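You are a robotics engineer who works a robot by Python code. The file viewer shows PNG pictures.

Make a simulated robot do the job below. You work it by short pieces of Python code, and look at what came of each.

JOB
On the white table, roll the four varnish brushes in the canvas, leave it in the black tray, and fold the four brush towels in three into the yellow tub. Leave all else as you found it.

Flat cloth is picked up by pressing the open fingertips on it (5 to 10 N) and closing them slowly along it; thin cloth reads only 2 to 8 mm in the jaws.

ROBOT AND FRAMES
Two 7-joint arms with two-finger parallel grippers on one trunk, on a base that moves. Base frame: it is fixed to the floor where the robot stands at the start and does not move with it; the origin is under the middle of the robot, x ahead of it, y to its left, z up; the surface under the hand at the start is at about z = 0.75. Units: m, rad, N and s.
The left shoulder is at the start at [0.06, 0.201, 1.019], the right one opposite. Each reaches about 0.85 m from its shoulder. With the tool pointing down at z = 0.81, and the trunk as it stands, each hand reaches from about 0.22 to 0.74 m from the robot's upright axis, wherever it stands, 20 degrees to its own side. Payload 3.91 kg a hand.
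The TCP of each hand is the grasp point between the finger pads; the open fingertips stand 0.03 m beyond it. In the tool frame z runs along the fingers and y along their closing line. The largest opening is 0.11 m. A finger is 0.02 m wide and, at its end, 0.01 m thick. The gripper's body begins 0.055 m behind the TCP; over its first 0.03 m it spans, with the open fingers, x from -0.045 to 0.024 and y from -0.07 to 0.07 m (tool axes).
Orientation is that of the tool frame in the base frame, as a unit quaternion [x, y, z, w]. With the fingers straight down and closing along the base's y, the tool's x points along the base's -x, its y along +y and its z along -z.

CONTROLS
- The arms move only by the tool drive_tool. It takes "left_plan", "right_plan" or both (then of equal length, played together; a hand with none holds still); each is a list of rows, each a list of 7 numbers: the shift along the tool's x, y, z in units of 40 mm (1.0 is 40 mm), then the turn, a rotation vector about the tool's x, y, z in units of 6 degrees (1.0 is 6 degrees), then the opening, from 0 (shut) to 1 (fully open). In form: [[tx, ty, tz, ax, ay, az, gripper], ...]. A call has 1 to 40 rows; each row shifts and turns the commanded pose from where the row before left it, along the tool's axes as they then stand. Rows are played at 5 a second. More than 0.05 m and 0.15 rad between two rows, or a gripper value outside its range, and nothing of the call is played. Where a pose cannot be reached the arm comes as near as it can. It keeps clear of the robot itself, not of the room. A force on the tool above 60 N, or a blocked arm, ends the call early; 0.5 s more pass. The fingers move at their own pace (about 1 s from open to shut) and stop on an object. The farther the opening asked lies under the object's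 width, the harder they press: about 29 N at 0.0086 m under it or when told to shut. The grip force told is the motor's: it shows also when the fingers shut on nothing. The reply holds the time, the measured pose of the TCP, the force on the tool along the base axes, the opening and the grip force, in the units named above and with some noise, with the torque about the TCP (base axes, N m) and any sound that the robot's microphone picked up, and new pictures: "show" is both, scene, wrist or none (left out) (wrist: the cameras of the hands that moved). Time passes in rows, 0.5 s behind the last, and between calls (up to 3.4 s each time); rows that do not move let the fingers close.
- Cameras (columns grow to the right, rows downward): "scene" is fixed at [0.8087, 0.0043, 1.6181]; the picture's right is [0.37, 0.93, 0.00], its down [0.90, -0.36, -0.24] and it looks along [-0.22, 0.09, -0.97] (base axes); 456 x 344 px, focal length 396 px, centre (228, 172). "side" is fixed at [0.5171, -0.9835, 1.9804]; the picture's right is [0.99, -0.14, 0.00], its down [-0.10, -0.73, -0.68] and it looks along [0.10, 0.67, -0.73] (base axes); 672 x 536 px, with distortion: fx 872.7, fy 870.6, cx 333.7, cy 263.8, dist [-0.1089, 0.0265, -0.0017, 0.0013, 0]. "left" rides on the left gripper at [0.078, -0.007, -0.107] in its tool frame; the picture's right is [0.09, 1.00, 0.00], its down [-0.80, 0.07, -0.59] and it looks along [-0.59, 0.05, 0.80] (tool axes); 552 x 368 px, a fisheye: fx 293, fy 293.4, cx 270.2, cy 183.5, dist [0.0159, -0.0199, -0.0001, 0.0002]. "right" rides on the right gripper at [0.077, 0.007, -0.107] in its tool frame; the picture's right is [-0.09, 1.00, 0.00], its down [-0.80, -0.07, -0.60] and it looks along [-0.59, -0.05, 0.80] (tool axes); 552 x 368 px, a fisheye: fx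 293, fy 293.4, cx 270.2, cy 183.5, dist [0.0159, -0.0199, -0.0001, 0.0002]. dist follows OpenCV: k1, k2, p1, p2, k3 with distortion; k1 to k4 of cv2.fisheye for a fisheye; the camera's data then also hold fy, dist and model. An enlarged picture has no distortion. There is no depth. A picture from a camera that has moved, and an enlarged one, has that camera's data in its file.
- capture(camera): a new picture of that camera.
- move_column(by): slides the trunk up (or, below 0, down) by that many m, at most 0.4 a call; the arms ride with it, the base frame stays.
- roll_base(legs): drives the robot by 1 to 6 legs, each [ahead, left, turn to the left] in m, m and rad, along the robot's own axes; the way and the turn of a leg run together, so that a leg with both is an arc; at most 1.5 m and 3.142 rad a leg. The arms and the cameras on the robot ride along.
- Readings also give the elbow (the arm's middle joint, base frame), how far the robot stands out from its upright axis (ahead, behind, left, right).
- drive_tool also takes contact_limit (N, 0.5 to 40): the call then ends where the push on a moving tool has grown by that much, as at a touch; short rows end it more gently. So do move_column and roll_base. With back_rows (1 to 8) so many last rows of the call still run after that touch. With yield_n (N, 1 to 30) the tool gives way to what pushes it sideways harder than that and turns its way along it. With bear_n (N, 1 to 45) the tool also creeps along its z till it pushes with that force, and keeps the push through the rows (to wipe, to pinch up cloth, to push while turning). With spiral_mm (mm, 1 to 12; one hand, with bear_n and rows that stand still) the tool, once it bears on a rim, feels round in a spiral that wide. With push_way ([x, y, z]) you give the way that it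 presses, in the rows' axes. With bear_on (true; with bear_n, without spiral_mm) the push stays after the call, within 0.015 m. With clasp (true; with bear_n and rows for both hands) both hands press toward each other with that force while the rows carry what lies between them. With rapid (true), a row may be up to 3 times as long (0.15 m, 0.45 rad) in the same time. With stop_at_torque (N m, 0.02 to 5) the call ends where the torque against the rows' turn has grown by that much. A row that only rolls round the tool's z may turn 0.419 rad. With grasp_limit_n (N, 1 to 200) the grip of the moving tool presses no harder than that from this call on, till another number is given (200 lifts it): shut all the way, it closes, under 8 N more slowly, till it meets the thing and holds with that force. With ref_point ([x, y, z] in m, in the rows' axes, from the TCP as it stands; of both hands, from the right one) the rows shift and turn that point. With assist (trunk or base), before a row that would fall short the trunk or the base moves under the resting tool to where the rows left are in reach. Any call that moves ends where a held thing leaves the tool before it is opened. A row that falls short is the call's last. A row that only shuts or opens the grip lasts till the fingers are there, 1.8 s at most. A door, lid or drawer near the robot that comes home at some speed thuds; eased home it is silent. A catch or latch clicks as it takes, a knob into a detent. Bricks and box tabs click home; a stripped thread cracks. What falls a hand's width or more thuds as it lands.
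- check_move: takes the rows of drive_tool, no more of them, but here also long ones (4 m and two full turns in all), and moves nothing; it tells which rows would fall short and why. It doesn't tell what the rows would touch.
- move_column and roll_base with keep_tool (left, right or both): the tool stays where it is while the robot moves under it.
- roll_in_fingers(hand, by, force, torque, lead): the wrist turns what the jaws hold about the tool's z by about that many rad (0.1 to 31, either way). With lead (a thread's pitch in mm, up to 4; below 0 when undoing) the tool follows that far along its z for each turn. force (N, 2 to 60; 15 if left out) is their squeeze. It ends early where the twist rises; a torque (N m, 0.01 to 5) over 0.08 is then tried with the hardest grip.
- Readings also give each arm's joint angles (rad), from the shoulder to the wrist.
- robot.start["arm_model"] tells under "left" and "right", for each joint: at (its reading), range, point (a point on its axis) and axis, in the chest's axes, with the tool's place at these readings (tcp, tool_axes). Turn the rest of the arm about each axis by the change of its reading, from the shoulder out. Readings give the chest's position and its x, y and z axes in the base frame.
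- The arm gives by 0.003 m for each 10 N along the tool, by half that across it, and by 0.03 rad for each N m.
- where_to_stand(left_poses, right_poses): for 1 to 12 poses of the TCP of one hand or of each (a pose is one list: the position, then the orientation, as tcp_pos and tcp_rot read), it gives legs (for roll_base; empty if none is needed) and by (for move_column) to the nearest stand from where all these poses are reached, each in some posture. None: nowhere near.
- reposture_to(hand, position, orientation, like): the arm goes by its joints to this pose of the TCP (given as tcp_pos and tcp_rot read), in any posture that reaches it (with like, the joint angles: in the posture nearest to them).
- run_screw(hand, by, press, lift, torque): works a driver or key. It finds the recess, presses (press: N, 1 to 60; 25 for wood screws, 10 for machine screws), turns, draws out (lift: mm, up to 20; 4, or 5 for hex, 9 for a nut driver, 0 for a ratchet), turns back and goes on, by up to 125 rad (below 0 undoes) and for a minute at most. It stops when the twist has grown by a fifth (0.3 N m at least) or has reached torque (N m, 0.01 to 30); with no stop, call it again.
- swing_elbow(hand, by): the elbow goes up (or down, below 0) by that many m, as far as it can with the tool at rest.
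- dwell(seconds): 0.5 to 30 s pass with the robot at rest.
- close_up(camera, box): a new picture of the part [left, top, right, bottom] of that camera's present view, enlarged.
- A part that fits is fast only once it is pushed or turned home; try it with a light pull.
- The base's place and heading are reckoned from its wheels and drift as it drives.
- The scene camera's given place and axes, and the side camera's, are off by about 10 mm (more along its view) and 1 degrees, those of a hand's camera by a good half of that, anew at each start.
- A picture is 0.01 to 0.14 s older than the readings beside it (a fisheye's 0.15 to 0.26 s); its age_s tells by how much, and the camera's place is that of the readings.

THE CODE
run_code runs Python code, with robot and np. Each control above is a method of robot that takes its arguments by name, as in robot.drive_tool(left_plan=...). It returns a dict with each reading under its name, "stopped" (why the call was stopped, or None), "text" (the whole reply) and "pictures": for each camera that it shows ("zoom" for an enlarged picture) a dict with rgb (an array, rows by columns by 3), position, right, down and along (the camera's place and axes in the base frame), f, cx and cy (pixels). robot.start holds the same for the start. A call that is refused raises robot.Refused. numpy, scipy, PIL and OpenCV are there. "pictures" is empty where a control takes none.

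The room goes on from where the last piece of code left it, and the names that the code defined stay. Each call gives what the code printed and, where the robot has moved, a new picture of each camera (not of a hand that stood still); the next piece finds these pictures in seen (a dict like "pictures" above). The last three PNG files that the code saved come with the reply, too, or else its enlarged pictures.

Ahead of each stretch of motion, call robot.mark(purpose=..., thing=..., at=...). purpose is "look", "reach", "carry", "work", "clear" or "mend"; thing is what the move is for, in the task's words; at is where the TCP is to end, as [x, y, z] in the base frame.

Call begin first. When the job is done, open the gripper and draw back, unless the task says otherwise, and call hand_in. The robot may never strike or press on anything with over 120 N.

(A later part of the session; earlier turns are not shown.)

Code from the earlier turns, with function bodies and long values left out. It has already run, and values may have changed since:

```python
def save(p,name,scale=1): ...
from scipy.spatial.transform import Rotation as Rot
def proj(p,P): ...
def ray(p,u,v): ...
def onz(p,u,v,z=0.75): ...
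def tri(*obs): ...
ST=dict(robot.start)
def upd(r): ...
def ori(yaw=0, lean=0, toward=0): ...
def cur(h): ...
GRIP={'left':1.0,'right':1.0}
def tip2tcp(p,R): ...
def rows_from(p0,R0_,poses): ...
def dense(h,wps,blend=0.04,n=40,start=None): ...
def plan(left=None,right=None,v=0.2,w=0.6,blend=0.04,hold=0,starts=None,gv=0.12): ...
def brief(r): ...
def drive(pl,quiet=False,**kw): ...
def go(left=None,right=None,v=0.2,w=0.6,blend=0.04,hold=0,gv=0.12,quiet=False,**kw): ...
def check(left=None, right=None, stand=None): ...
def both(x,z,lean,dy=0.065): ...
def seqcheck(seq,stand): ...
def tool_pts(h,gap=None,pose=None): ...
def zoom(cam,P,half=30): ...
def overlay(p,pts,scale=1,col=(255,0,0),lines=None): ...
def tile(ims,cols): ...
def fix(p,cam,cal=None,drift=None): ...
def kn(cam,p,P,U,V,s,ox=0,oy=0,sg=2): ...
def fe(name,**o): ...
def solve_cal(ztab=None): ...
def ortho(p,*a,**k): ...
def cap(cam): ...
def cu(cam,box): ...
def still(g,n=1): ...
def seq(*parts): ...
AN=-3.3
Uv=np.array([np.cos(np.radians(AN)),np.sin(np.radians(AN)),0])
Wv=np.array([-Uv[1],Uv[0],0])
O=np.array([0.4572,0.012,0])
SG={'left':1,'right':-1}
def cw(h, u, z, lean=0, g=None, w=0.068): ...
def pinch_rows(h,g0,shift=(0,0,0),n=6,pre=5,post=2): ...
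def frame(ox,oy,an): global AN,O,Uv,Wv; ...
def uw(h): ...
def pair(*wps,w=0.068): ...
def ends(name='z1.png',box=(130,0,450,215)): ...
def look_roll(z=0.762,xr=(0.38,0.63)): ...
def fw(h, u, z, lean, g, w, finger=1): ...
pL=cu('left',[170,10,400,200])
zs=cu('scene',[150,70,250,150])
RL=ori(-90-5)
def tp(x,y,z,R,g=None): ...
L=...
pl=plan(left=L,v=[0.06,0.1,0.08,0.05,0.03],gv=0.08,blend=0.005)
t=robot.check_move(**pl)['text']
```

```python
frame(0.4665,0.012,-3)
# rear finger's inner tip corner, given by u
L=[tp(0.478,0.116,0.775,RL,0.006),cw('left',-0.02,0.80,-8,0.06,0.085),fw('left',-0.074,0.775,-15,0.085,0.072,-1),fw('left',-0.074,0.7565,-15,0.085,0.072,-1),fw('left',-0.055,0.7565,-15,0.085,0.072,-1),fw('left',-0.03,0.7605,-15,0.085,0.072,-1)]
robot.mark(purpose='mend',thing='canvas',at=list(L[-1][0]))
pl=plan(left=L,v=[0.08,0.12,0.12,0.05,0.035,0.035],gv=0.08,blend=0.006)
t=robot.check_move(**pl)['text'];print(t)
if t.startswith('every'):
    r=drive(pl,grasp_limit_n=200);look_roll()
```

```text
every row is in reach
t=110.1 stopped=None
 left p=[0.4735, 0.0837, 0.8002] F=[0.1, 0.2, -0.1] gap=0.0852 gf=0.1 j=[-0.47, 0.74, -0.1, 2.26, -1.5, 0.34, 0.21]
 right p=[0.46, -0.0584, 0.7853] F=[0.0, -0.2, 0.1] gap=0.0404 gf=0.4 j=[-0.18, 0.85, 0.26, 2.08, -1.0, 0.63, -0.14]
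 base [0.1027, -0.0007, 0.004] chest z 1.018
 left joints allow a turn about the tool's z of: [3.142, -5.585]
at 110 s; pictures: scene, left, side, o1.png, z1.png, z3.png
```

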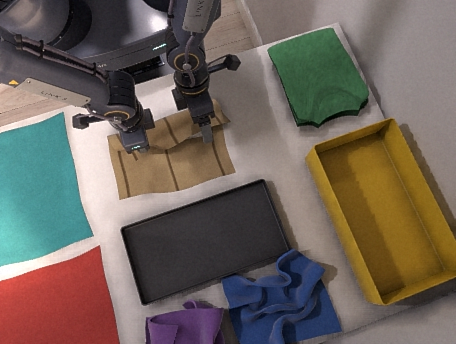

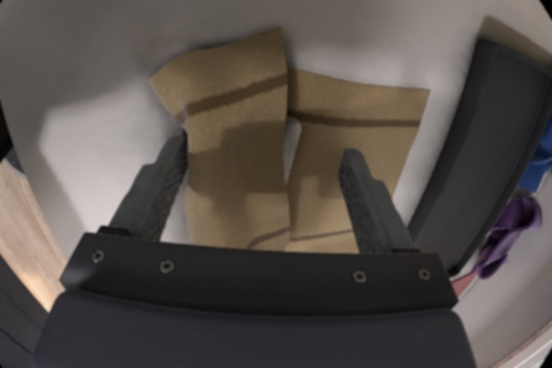

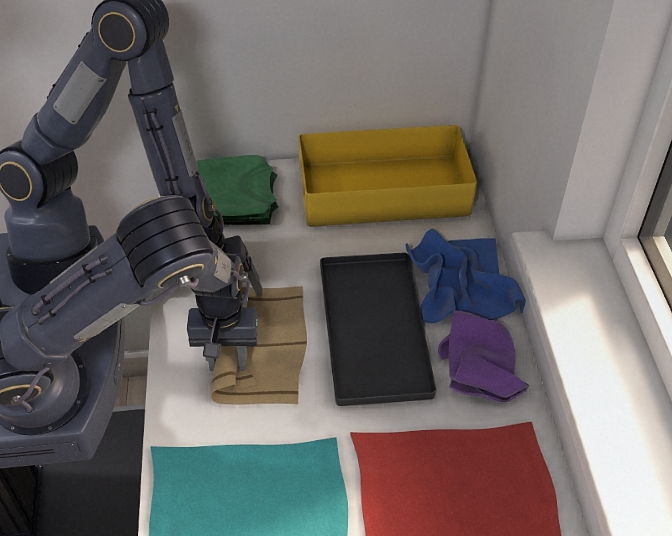

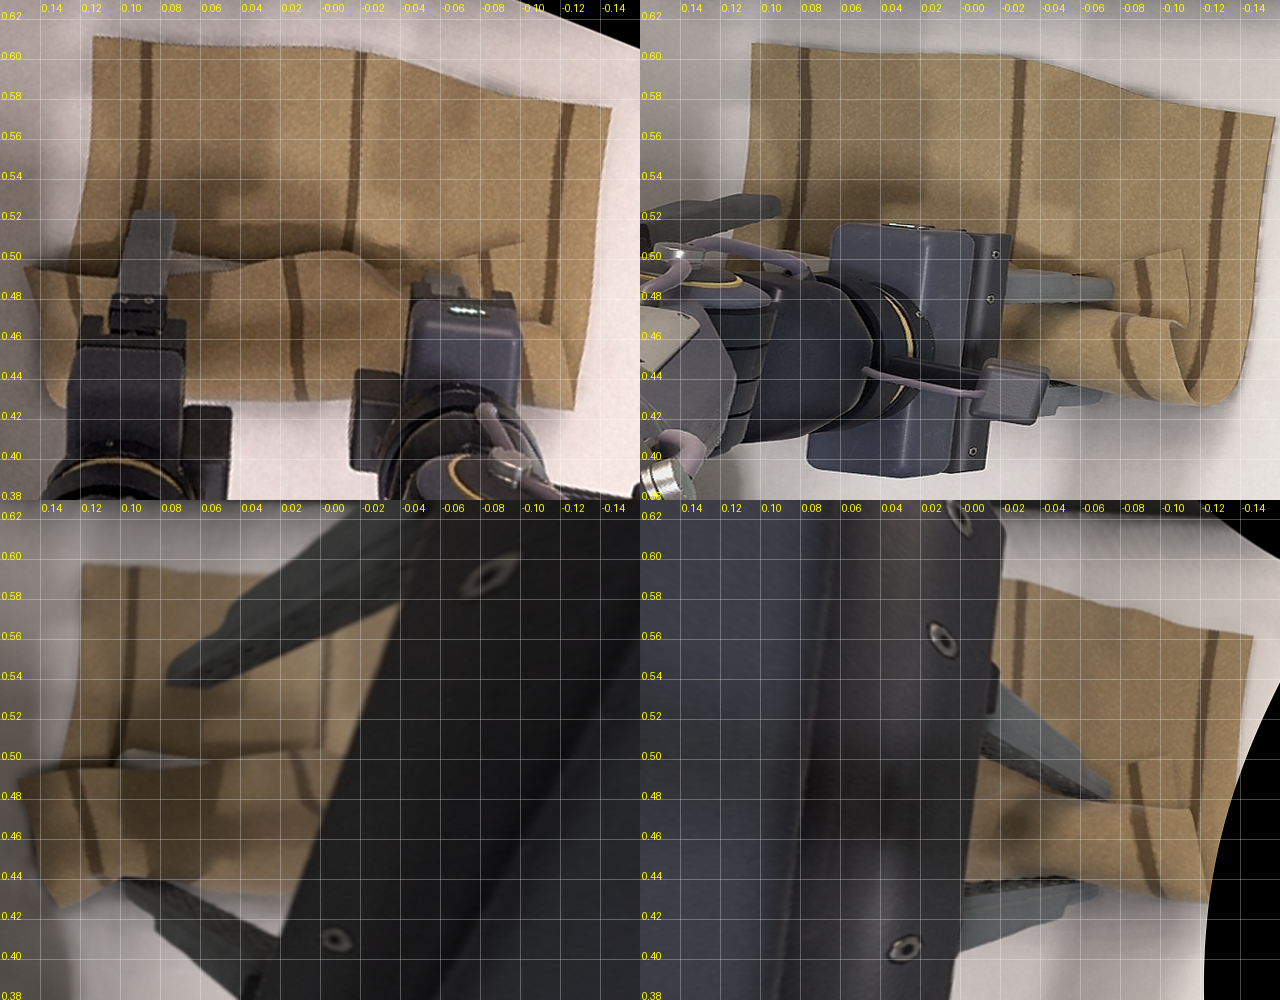

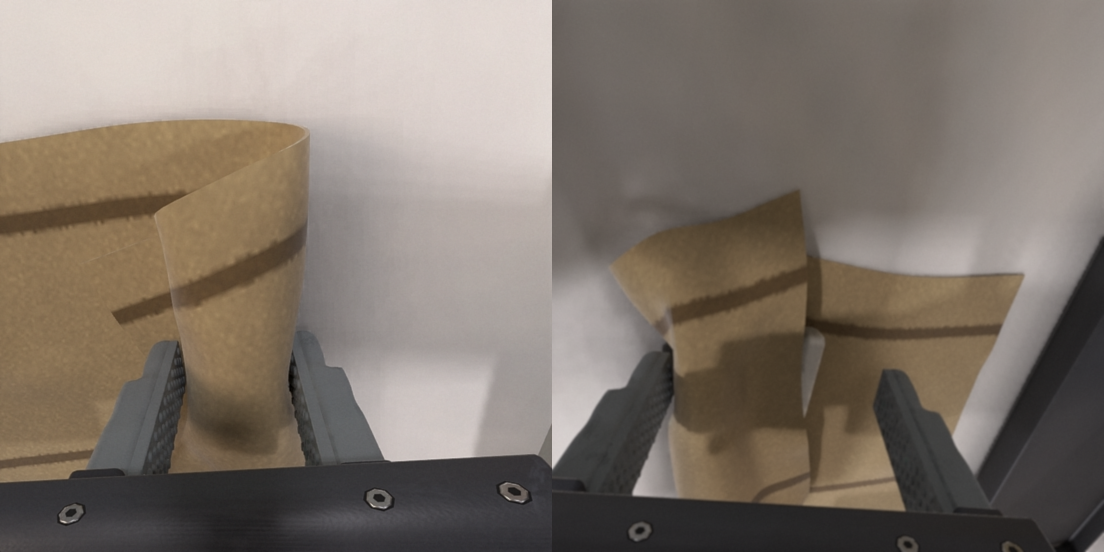

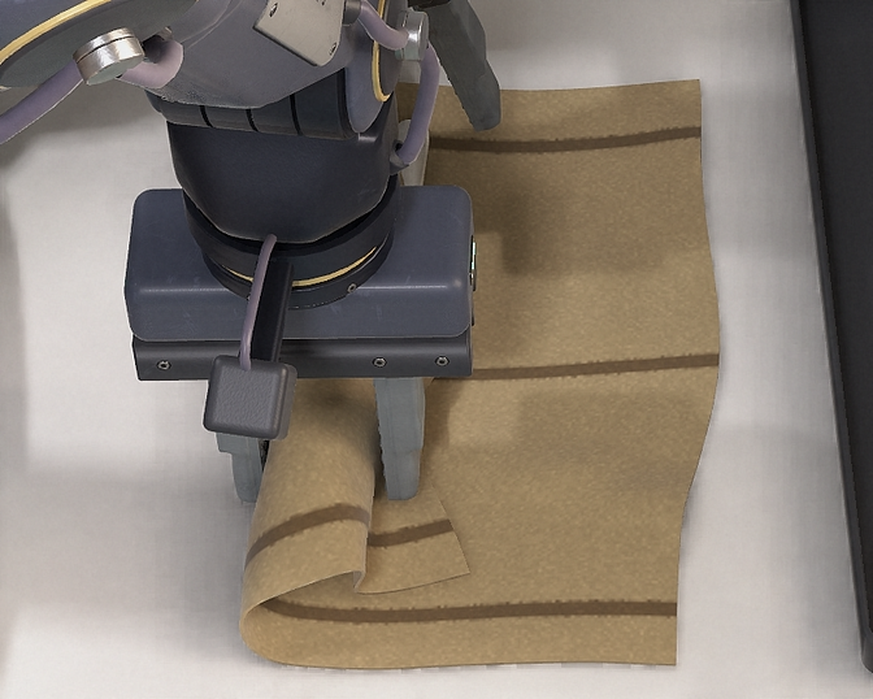

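```python
frame(0.464,0.012,-3.2)
WL,WR=0.068,0.0705
L=[fw('left',-0.029,0.7555,0,0.076,WL,-1),cw('left',0.005,0.7545,0,0.058,WL),cw('left',0.001,0.7545,0,0.033,WL)]
robot.mark(purpose='work',thing='canvas',at=list(L[-1][0]))
pl=plan(left=L,v=[0.06,0.03,0.03],w=0.4,gv=0.025,blend=0.004,hold=2)
r=drive(pl,grasp_limit_n=10);look_roll()
```

```text
t=115.1 stopped=None
 left p=[0.4684, 0.0797, 0.7842] F=[0.1, 0.3, 0.3] gap=0.0372 gf=8.9 j=[-0.18, 0.81, 0.18, 2.09, -0.95, 0.58, -0.43]
 right p=[0.46, -0.0584, 0.7858] F=[0.1, -0.1, 0.1] gap=0.0400 gf=0.0 j=[-0.18, 0.84, 0.26, 2.08, -1.0, 0.63, -0.15]
 base [0.1027, -0.0007, 0.004] chest z 1.018
 left joints allow a turn about the tool's z of: [2.793, -5.236]
at 115 s; pictures: scene, left, side, o1.png, z1.png, z3.png
```

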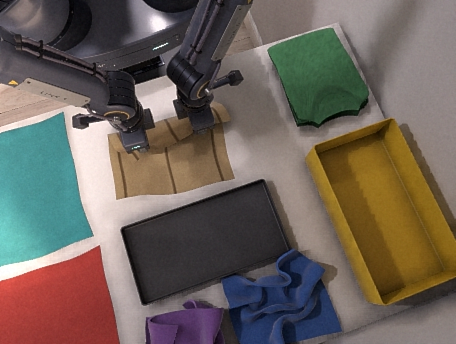

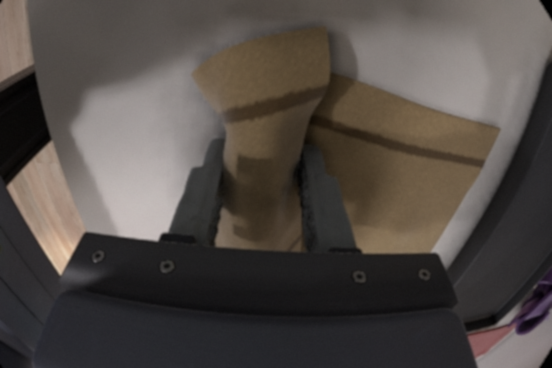

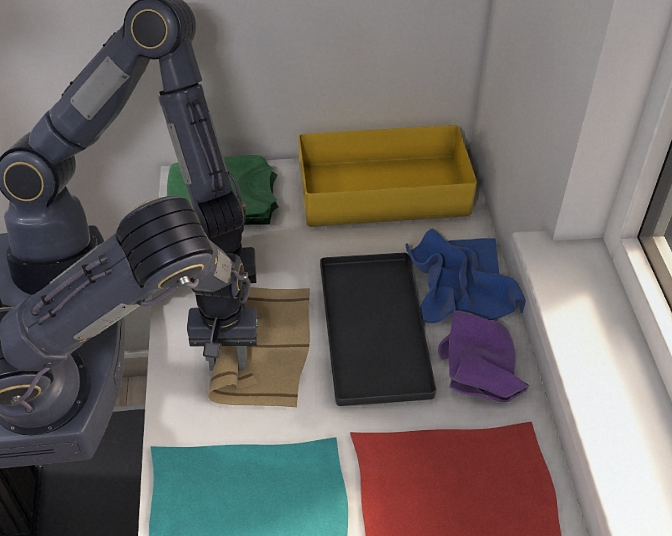

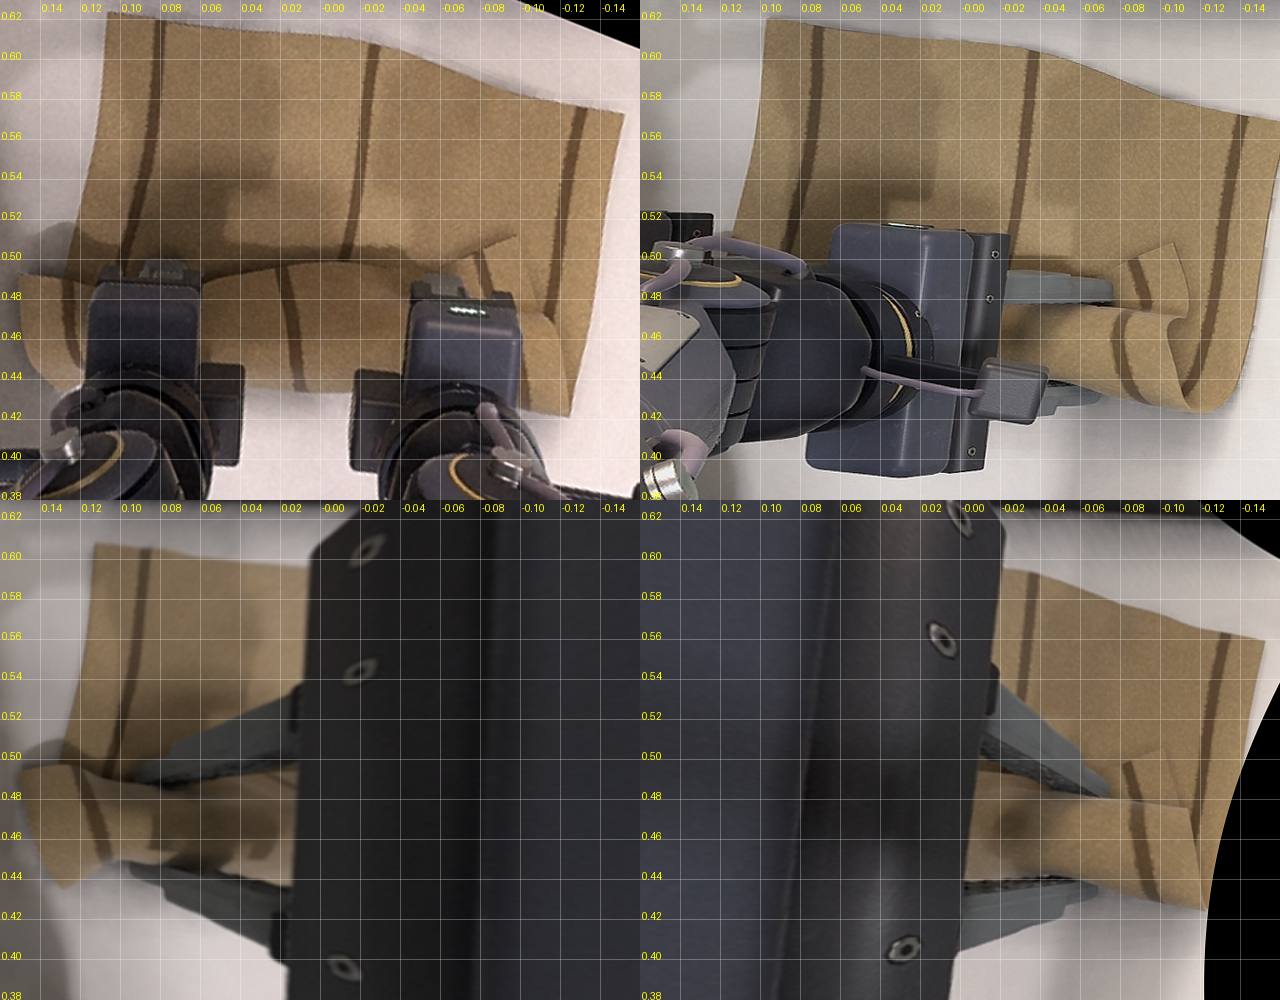

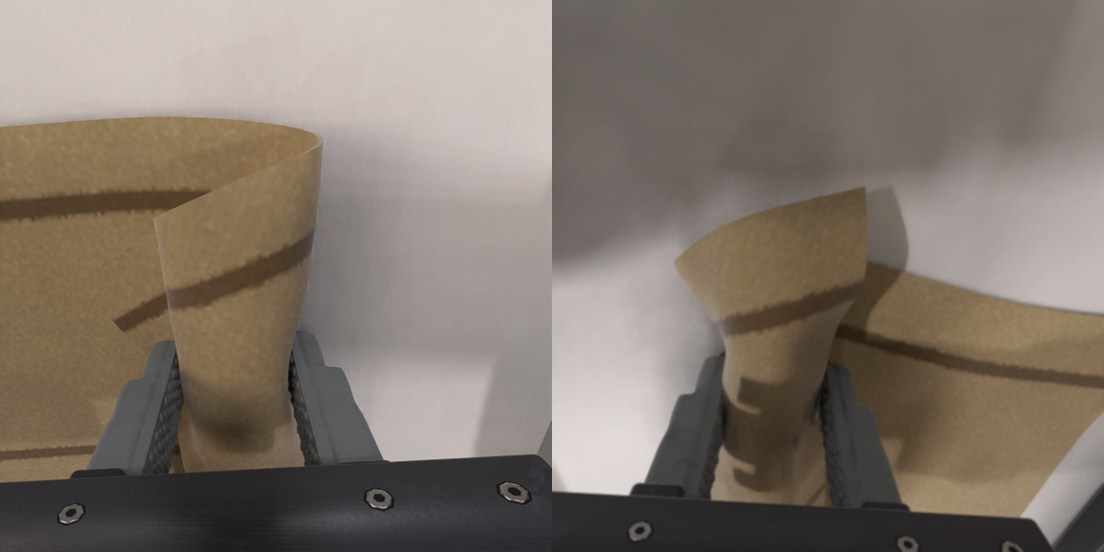

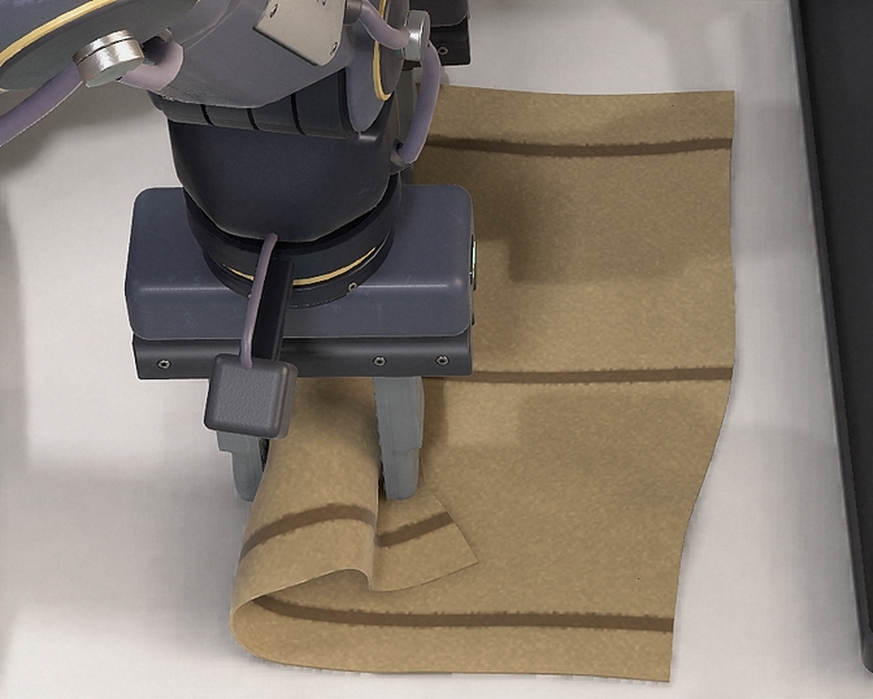

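```python
def rw(h,u,zc,lean,g,w,d=0.012,side=0,out=0.0):
    # hand round a bundle whose axis lies at (u,zc), d behind the fingertips; side: wrist leans outward (deg); out: drawn back along the tool
    R=ori(-90*SG[h]+AN,0,0)
    R=Rot.from_rotvec(Wv*np.radians(lean))*Rot.from_rotvec(-Uv*np.radians(side)*SG[h])*R
    c=O+u*Uv+SG[h]*w*Wv+[0,0,zc]
    return (c+R.apply([0,0,d-0.03-out]),R,g)
L=[rw('left',0.002,0.777,12,0.033,WL),rw('left',0.005,0.786,35,0.033,WL),rw('left',0.008,0.790,60,0.033,WL)]
Rr=[rw('right',0.001,0.778,12,0.031,WR),rw('right',0.005,0.786,35,0.031,WR),rw('right',0.008,0.790,60,0.031,WR)]
robot.mark(purpose='work',thing='canvas',at=list(Rr[-1][0]))
GRIP['right']=0.031/0.11
pl=seq({'left_plan':still(0.033),'right_plan':still(0.031)},plan(left=L,right=Rr,v=0.05,w=0.45,blend=0.01))
t=robot.check_move(**pl)['text'];print(t)
if t.startswith('every'):
    r=drive(pl);look_roll()
```

```text
every row is in reach
t=119.4 stopped=None
 left p=[0.4915, 0.0786, 0.7997] F=[0.8, 0.1, -0.3] gap=0.0364 gf=7.8 j=[0.03, 1.31, 0.36, 1.23, -0.32, 1.78, -1.01]
 right p=[0.4838, -0.0602, 0.7985] F=[-0.3, -1.0, 0.0] gap=0.0328 gf=4.6 j=[0.11, 1.32, 0.48, 1.28, -0.32, 1.71, -0.86]
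 base [0.1027, -0.0007, 0.004] chest z 1.018
 left joints allow a turn about the tool's z of: [2.269, -4.887] | right joints allow a turn about the tool's z of: [4.712, -2.443]
at 119 s; pictures: scene, right, left, side, o1.png, z1.png, z3.png
```

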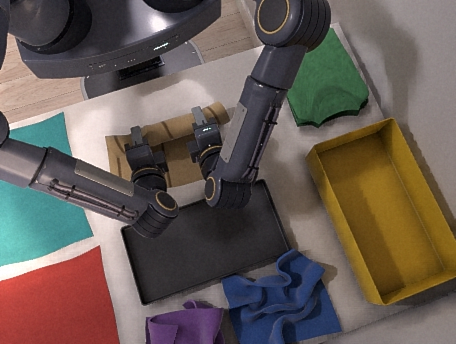

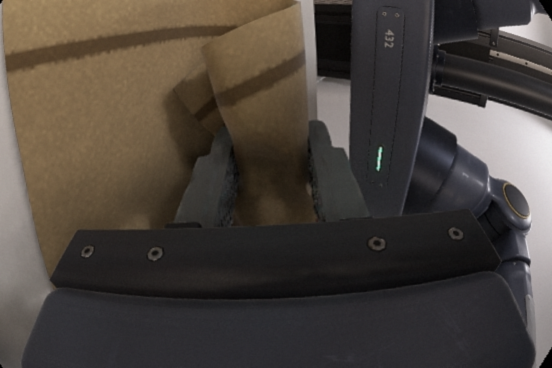

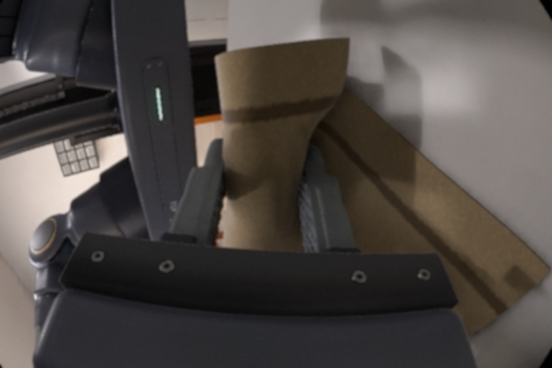

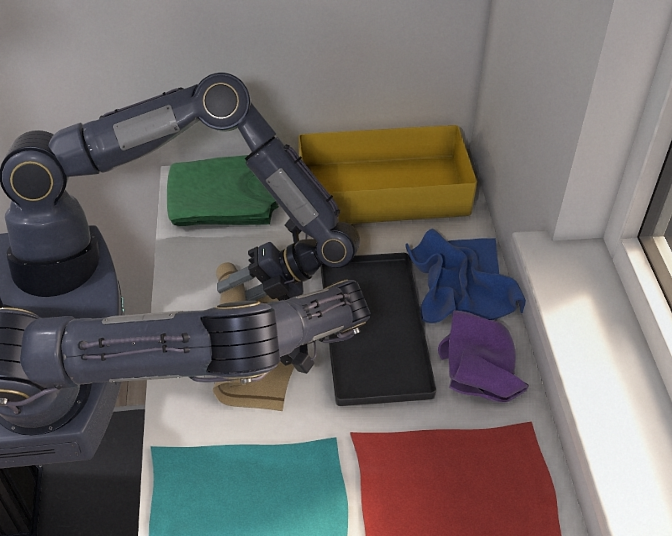

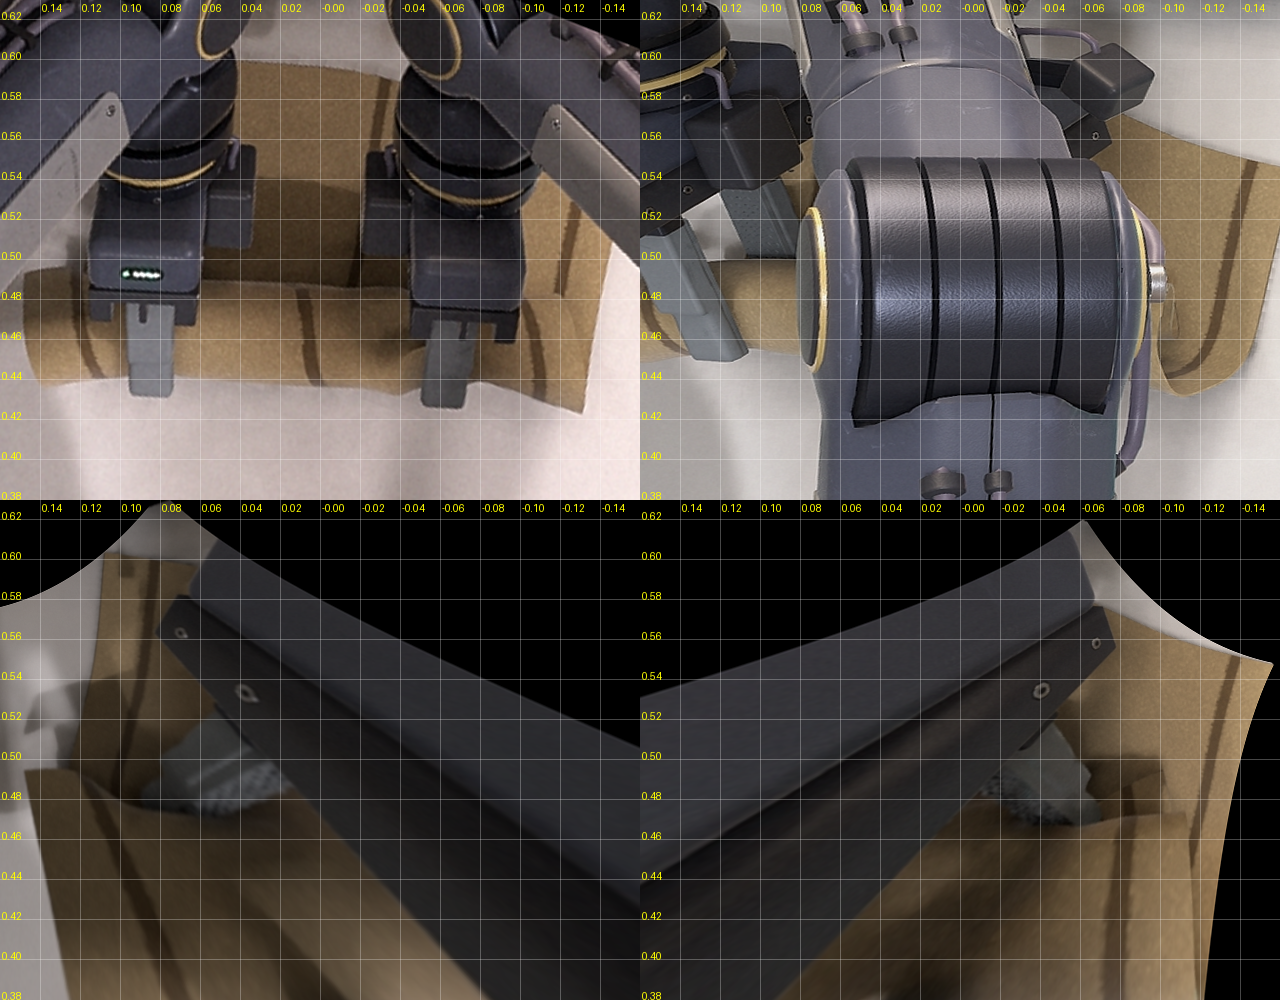

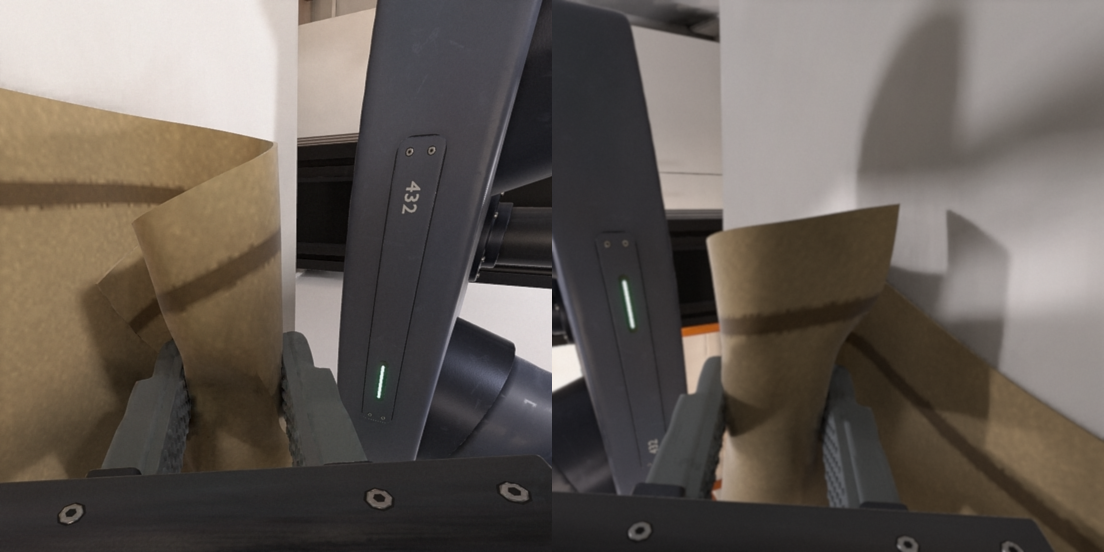

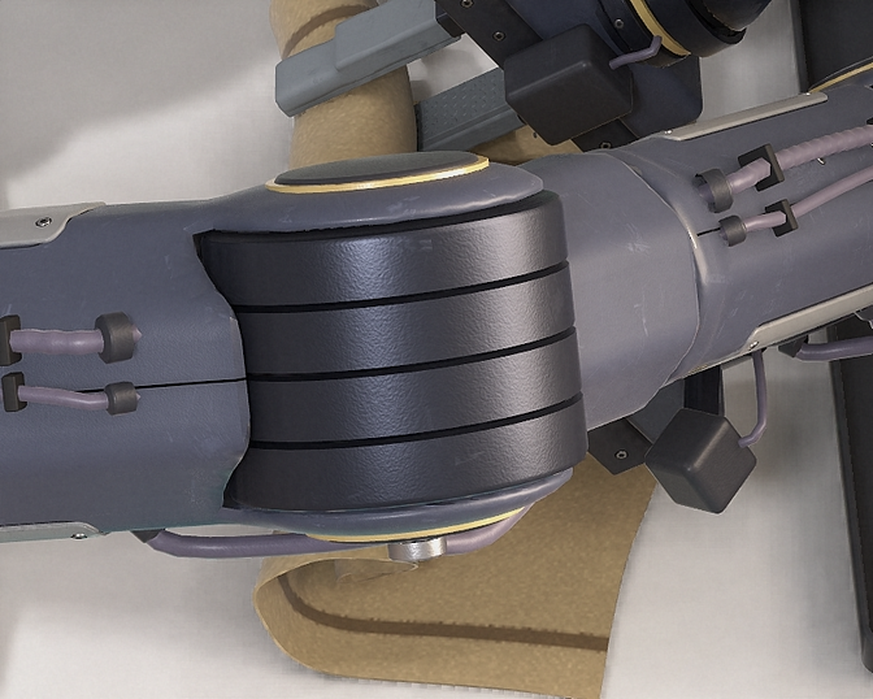

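```python
UC,ZC=0.008,0.790
Rr=[rw('right',UC,ZC+0.001,45,0.048,0.068,0.01,0),rw('right',UC,ZC,15,0.058,0.056,0.012,4),rw('right',UC,ZC,-28,0.055,0.044,0.018,8)]
robot.mark(purpose='work',thing='canvas',at=list(Rr[-1][0]))
GRIP['right']=0.044/0.11
pl=seq({'right_plan':still(0.044)},plan(right=Rr,v=0.08,w=0.6,blend=0.005),{'right_plan':still(0.026)})
t=robot.check_move(**pl)['text'];print(t)
if t.startswith('every'):
    r=drive(pl);look_roll()
```

```text
every row is in reach
t=125.6 stopped=stopped in row 16 (right hand): the held thing left the tool; the commanded pose is now the measured one
 left p=[0.4918, 0.0786, 0.7994] F=[1.0, 0.1, -0.5] gap=0.0334 gf=0.3 j=[0.03, 1.32, 0.36, 1.22, -0.32, 1.78, -1.01]
 right p=[0.4637, -0.033, 0.801] F=[-0.5, 0.1, -0.3] gap=0.0254 gf=0.4 j=[-0.45, 0.84, 0.11, 2.35, -2.2, 0.63, 1.08]
 base [0.1027, -0.0007, 0.004] chest z 1.018
 right joints allow a turn about the tool's z of: [2.967, -4.887] | stopped in row 16 (right hand): the held thing left the tool; the commanded pose is now the measured one
at 127 s; pictures: scene, right, left, side, o1.png, z1.png, z3.png
```

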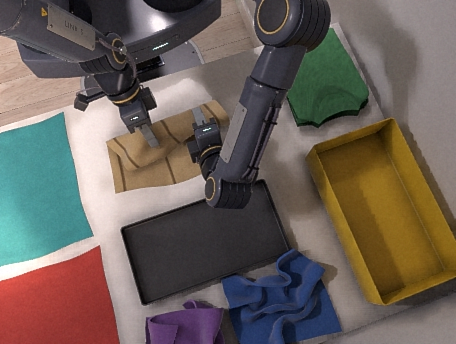

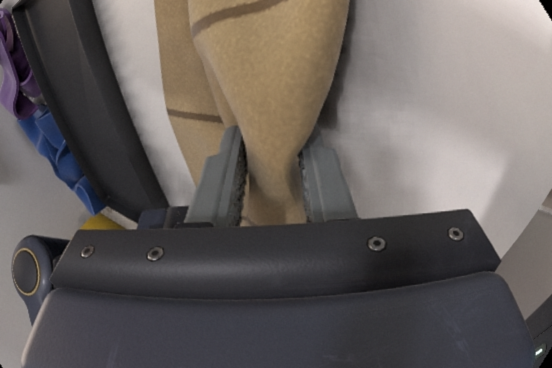

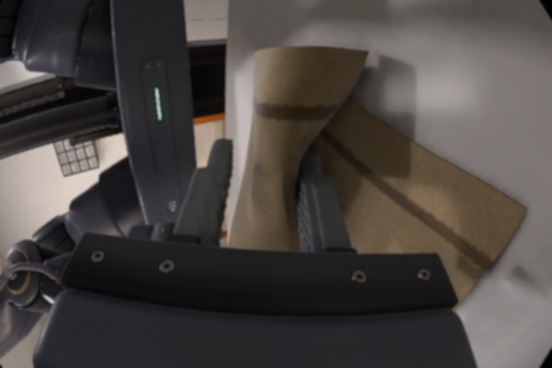

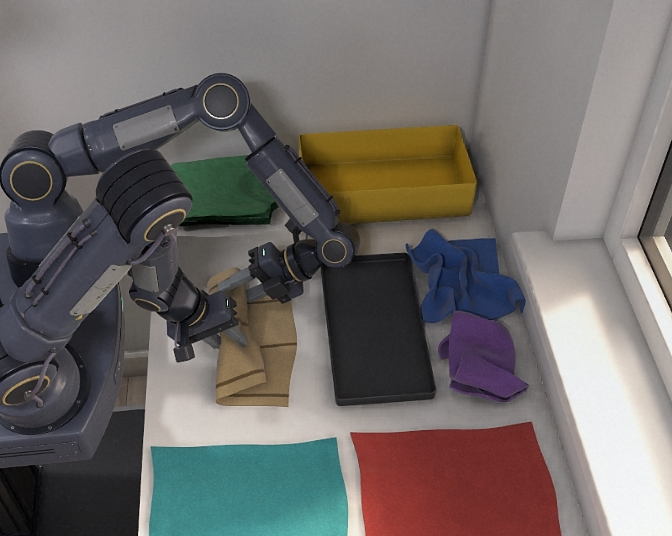

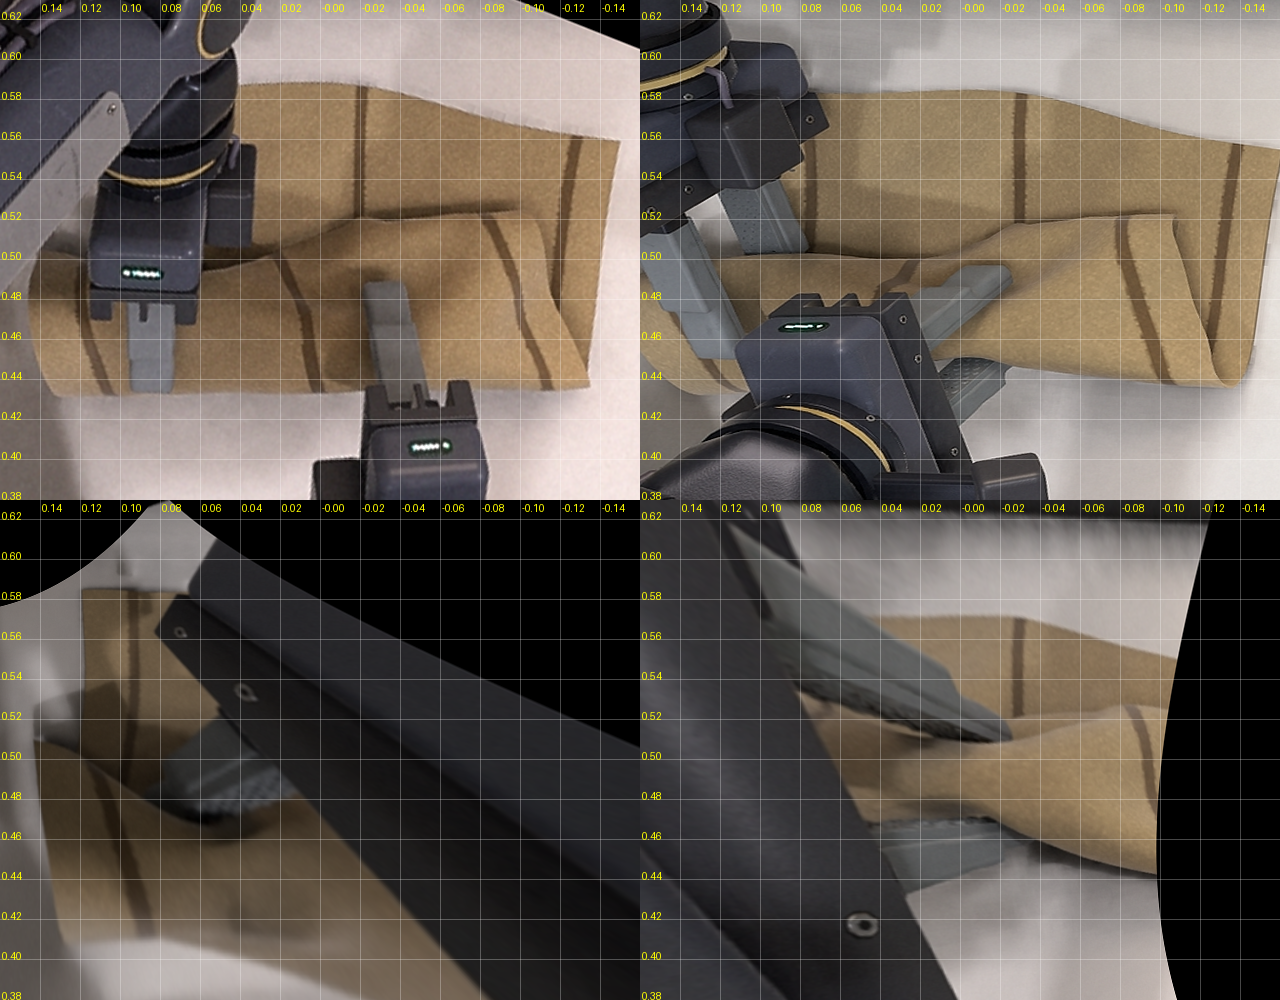

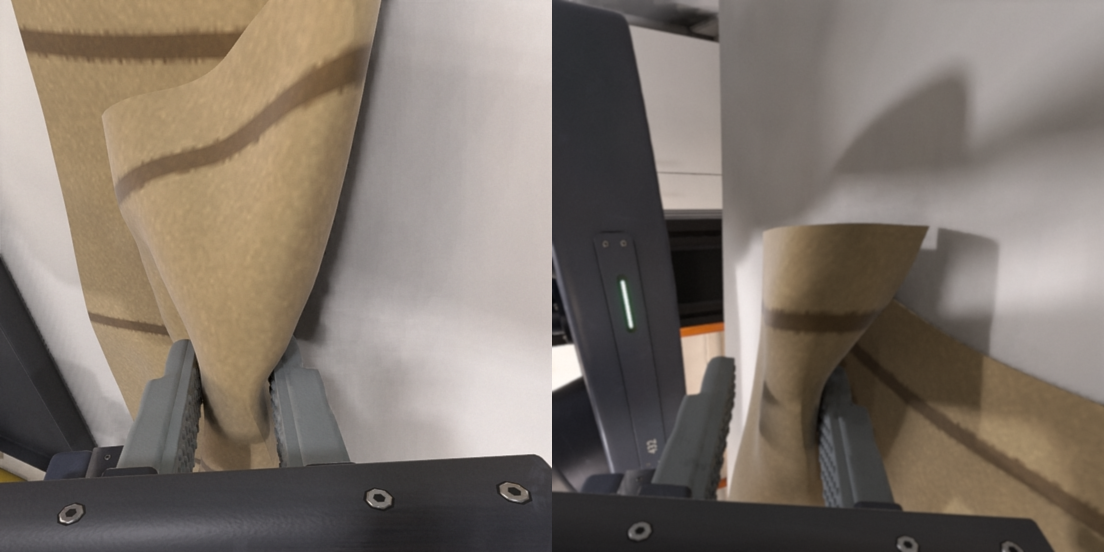

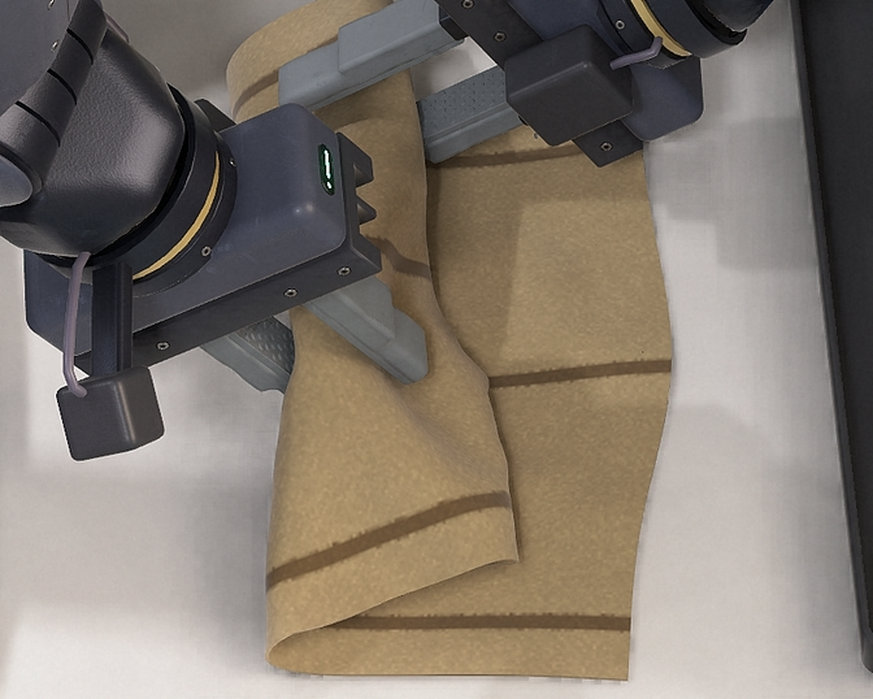

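```python
robot.mark(purpose='mend',thing='canvas',at=ST['right_tcp_pos'])
r=drive({'left_plan':still(0),'right_plan':still(0)},grasp_limit_n=12);look_roll()
```

```text
t=128.8 stopped=None
 left p=[0.4917, 0.0788, 0.7991] F=[0.7, -0.2, -0.4] gap=0.0206 gf=11.4 j=[0.03, 1.32, 0.36, 1.22, -0.32, 1.78, -1.01]
 right p=[0.464, -0.0327, 0.8014] F=[-0.1, -0.2, 0.1] gap=0.0210 gf=10.5 j=[-0.45, 0.84, 0.11, 2.35, -2.2, 0.62, 1.08]
 base [0.1027, -0.0007, 0.004] chest z 1.018
 left joints allow a turn about the tool's z of: [2.269, -4.712] | right joints allow a turn about the tool's z of: [2.967, -4.887]
at 130 s; pictures: scene, right, left, side, o1.png, z1.png, z3.png
```

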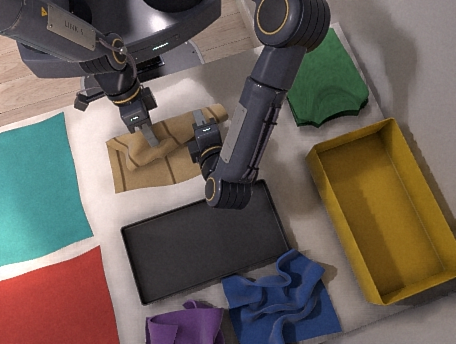

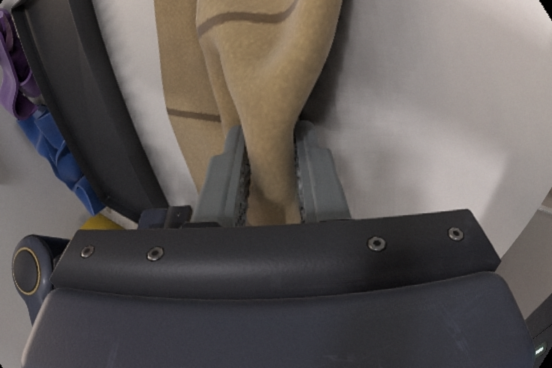

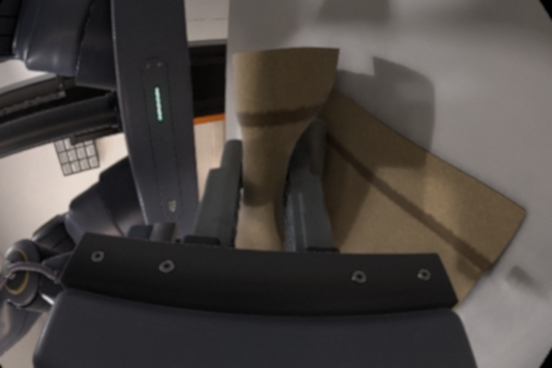

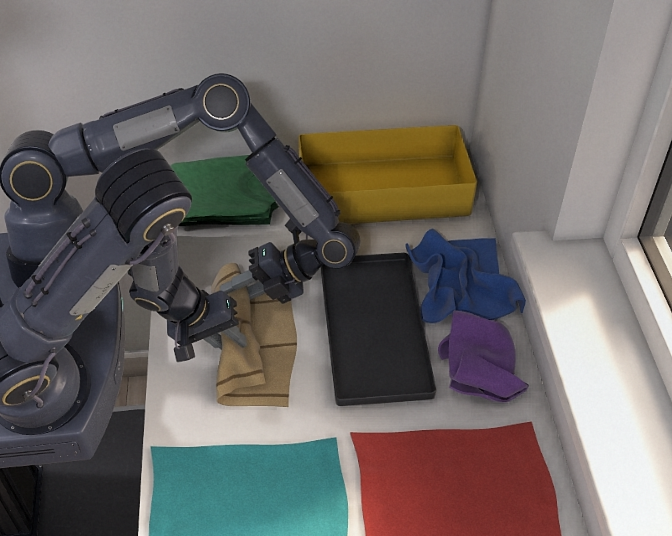

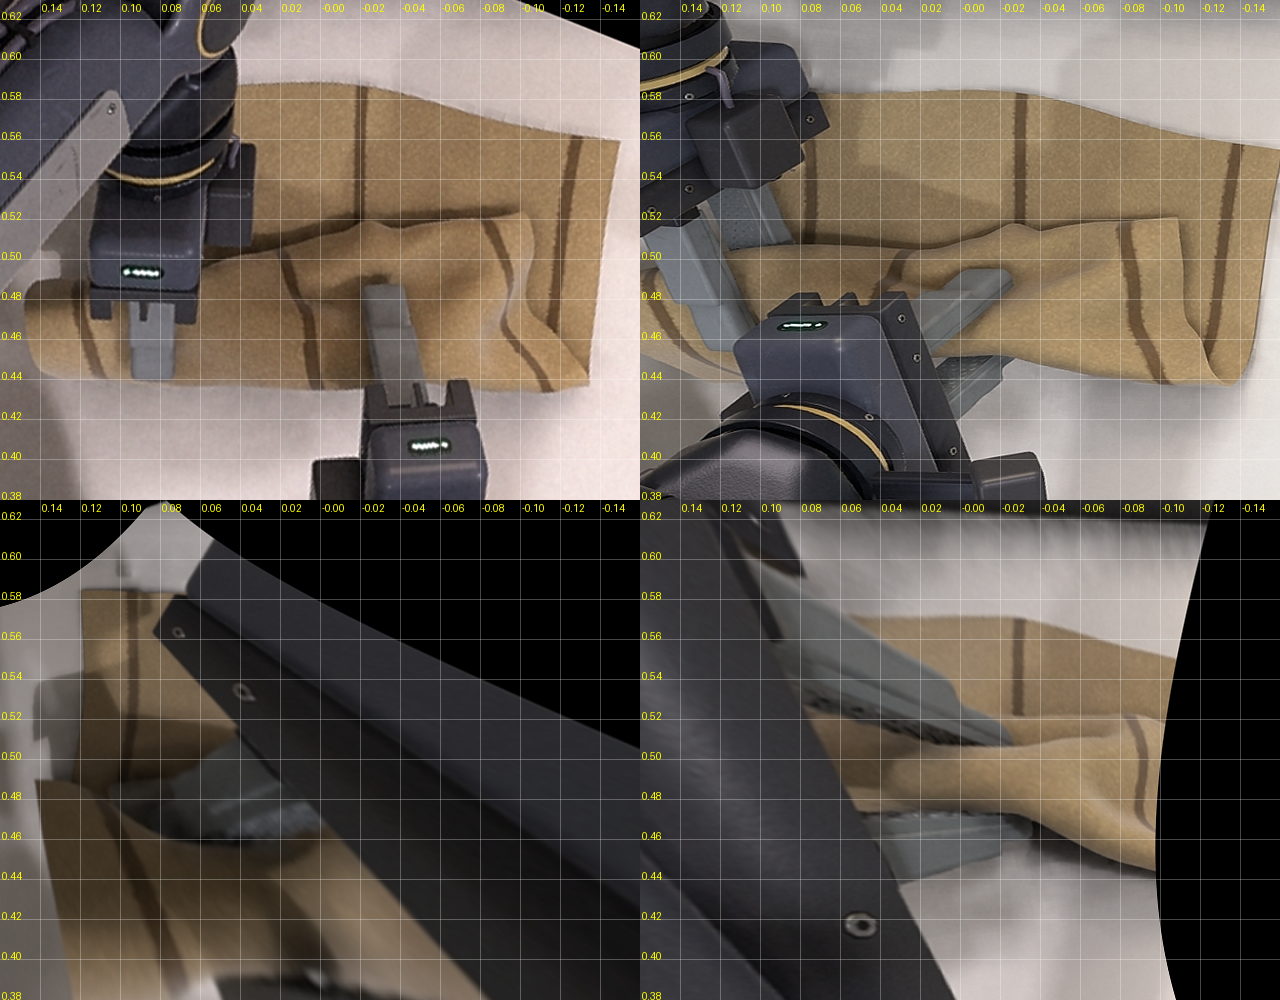

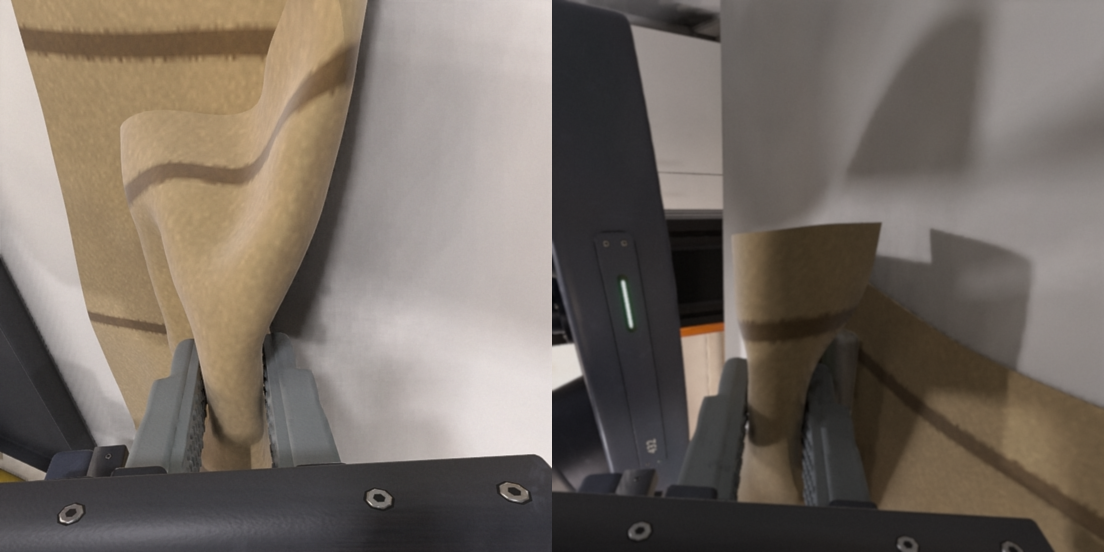

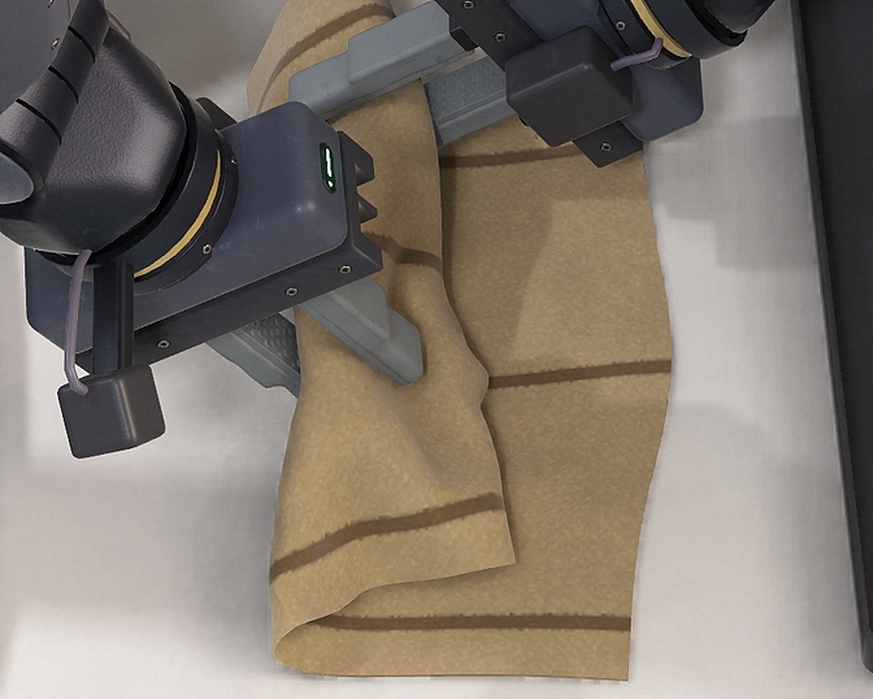

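```python
L=[rw('left',0.006,0.792,35,0.031,WL,0.012,2),rw('left',0.004,0.796,5,0.031,WL,0.012,4)]
Rr=[rw('right',0.008,0.793,-15,0.031,0.044,0.017,8),rw('right',0.006,0.797,0,0.031,0.045,0.015,8)]
for h in GRIP: GRIP[h]=0.031/0.11
pl=seq({h+'_plan':still(0.031) for h in GRIP},plan(left=L,right=Rr,v=0.05,w=0.55,blend=0.005,hold=1),{h+'_plan':still(0) for h in GRIP})
t=robot.check_move(**pl)['text'];print(t)
if t.startswith('every'):
    r=drive(pl,grasp_limit_n=15);look_roll()
```

```text
every row is in reach
t=138.2 stopped=None
 left p=[0.4735, 0.0812, 0.8143] F=[1.0, 0.4, 0.4] gap=0.0164 gf=13.1 j=[-0.06, 0.75, 0.3, 2.04, -0.74, 0.7, -0.67]
 right p=[0.4667, -0.0354, 0.8119] F=[-0.6, 0.2, 2.0] gap=0.0022 gf=9.8 j=[-0.16, 0.77, 0.3, 2.09, -0.86, 0.55, -0.34]
 base [0.1027, -0.0007, 0.004] chest z 1.018
 left joints allow a turn about the tool's z of: [2.618, -5.236] | right joints allow a turn about the tool's z of: [5.061, -2.967]
at 138 s; pictures: scene, right, left, side, o1.png, z1.png, z3.png
```

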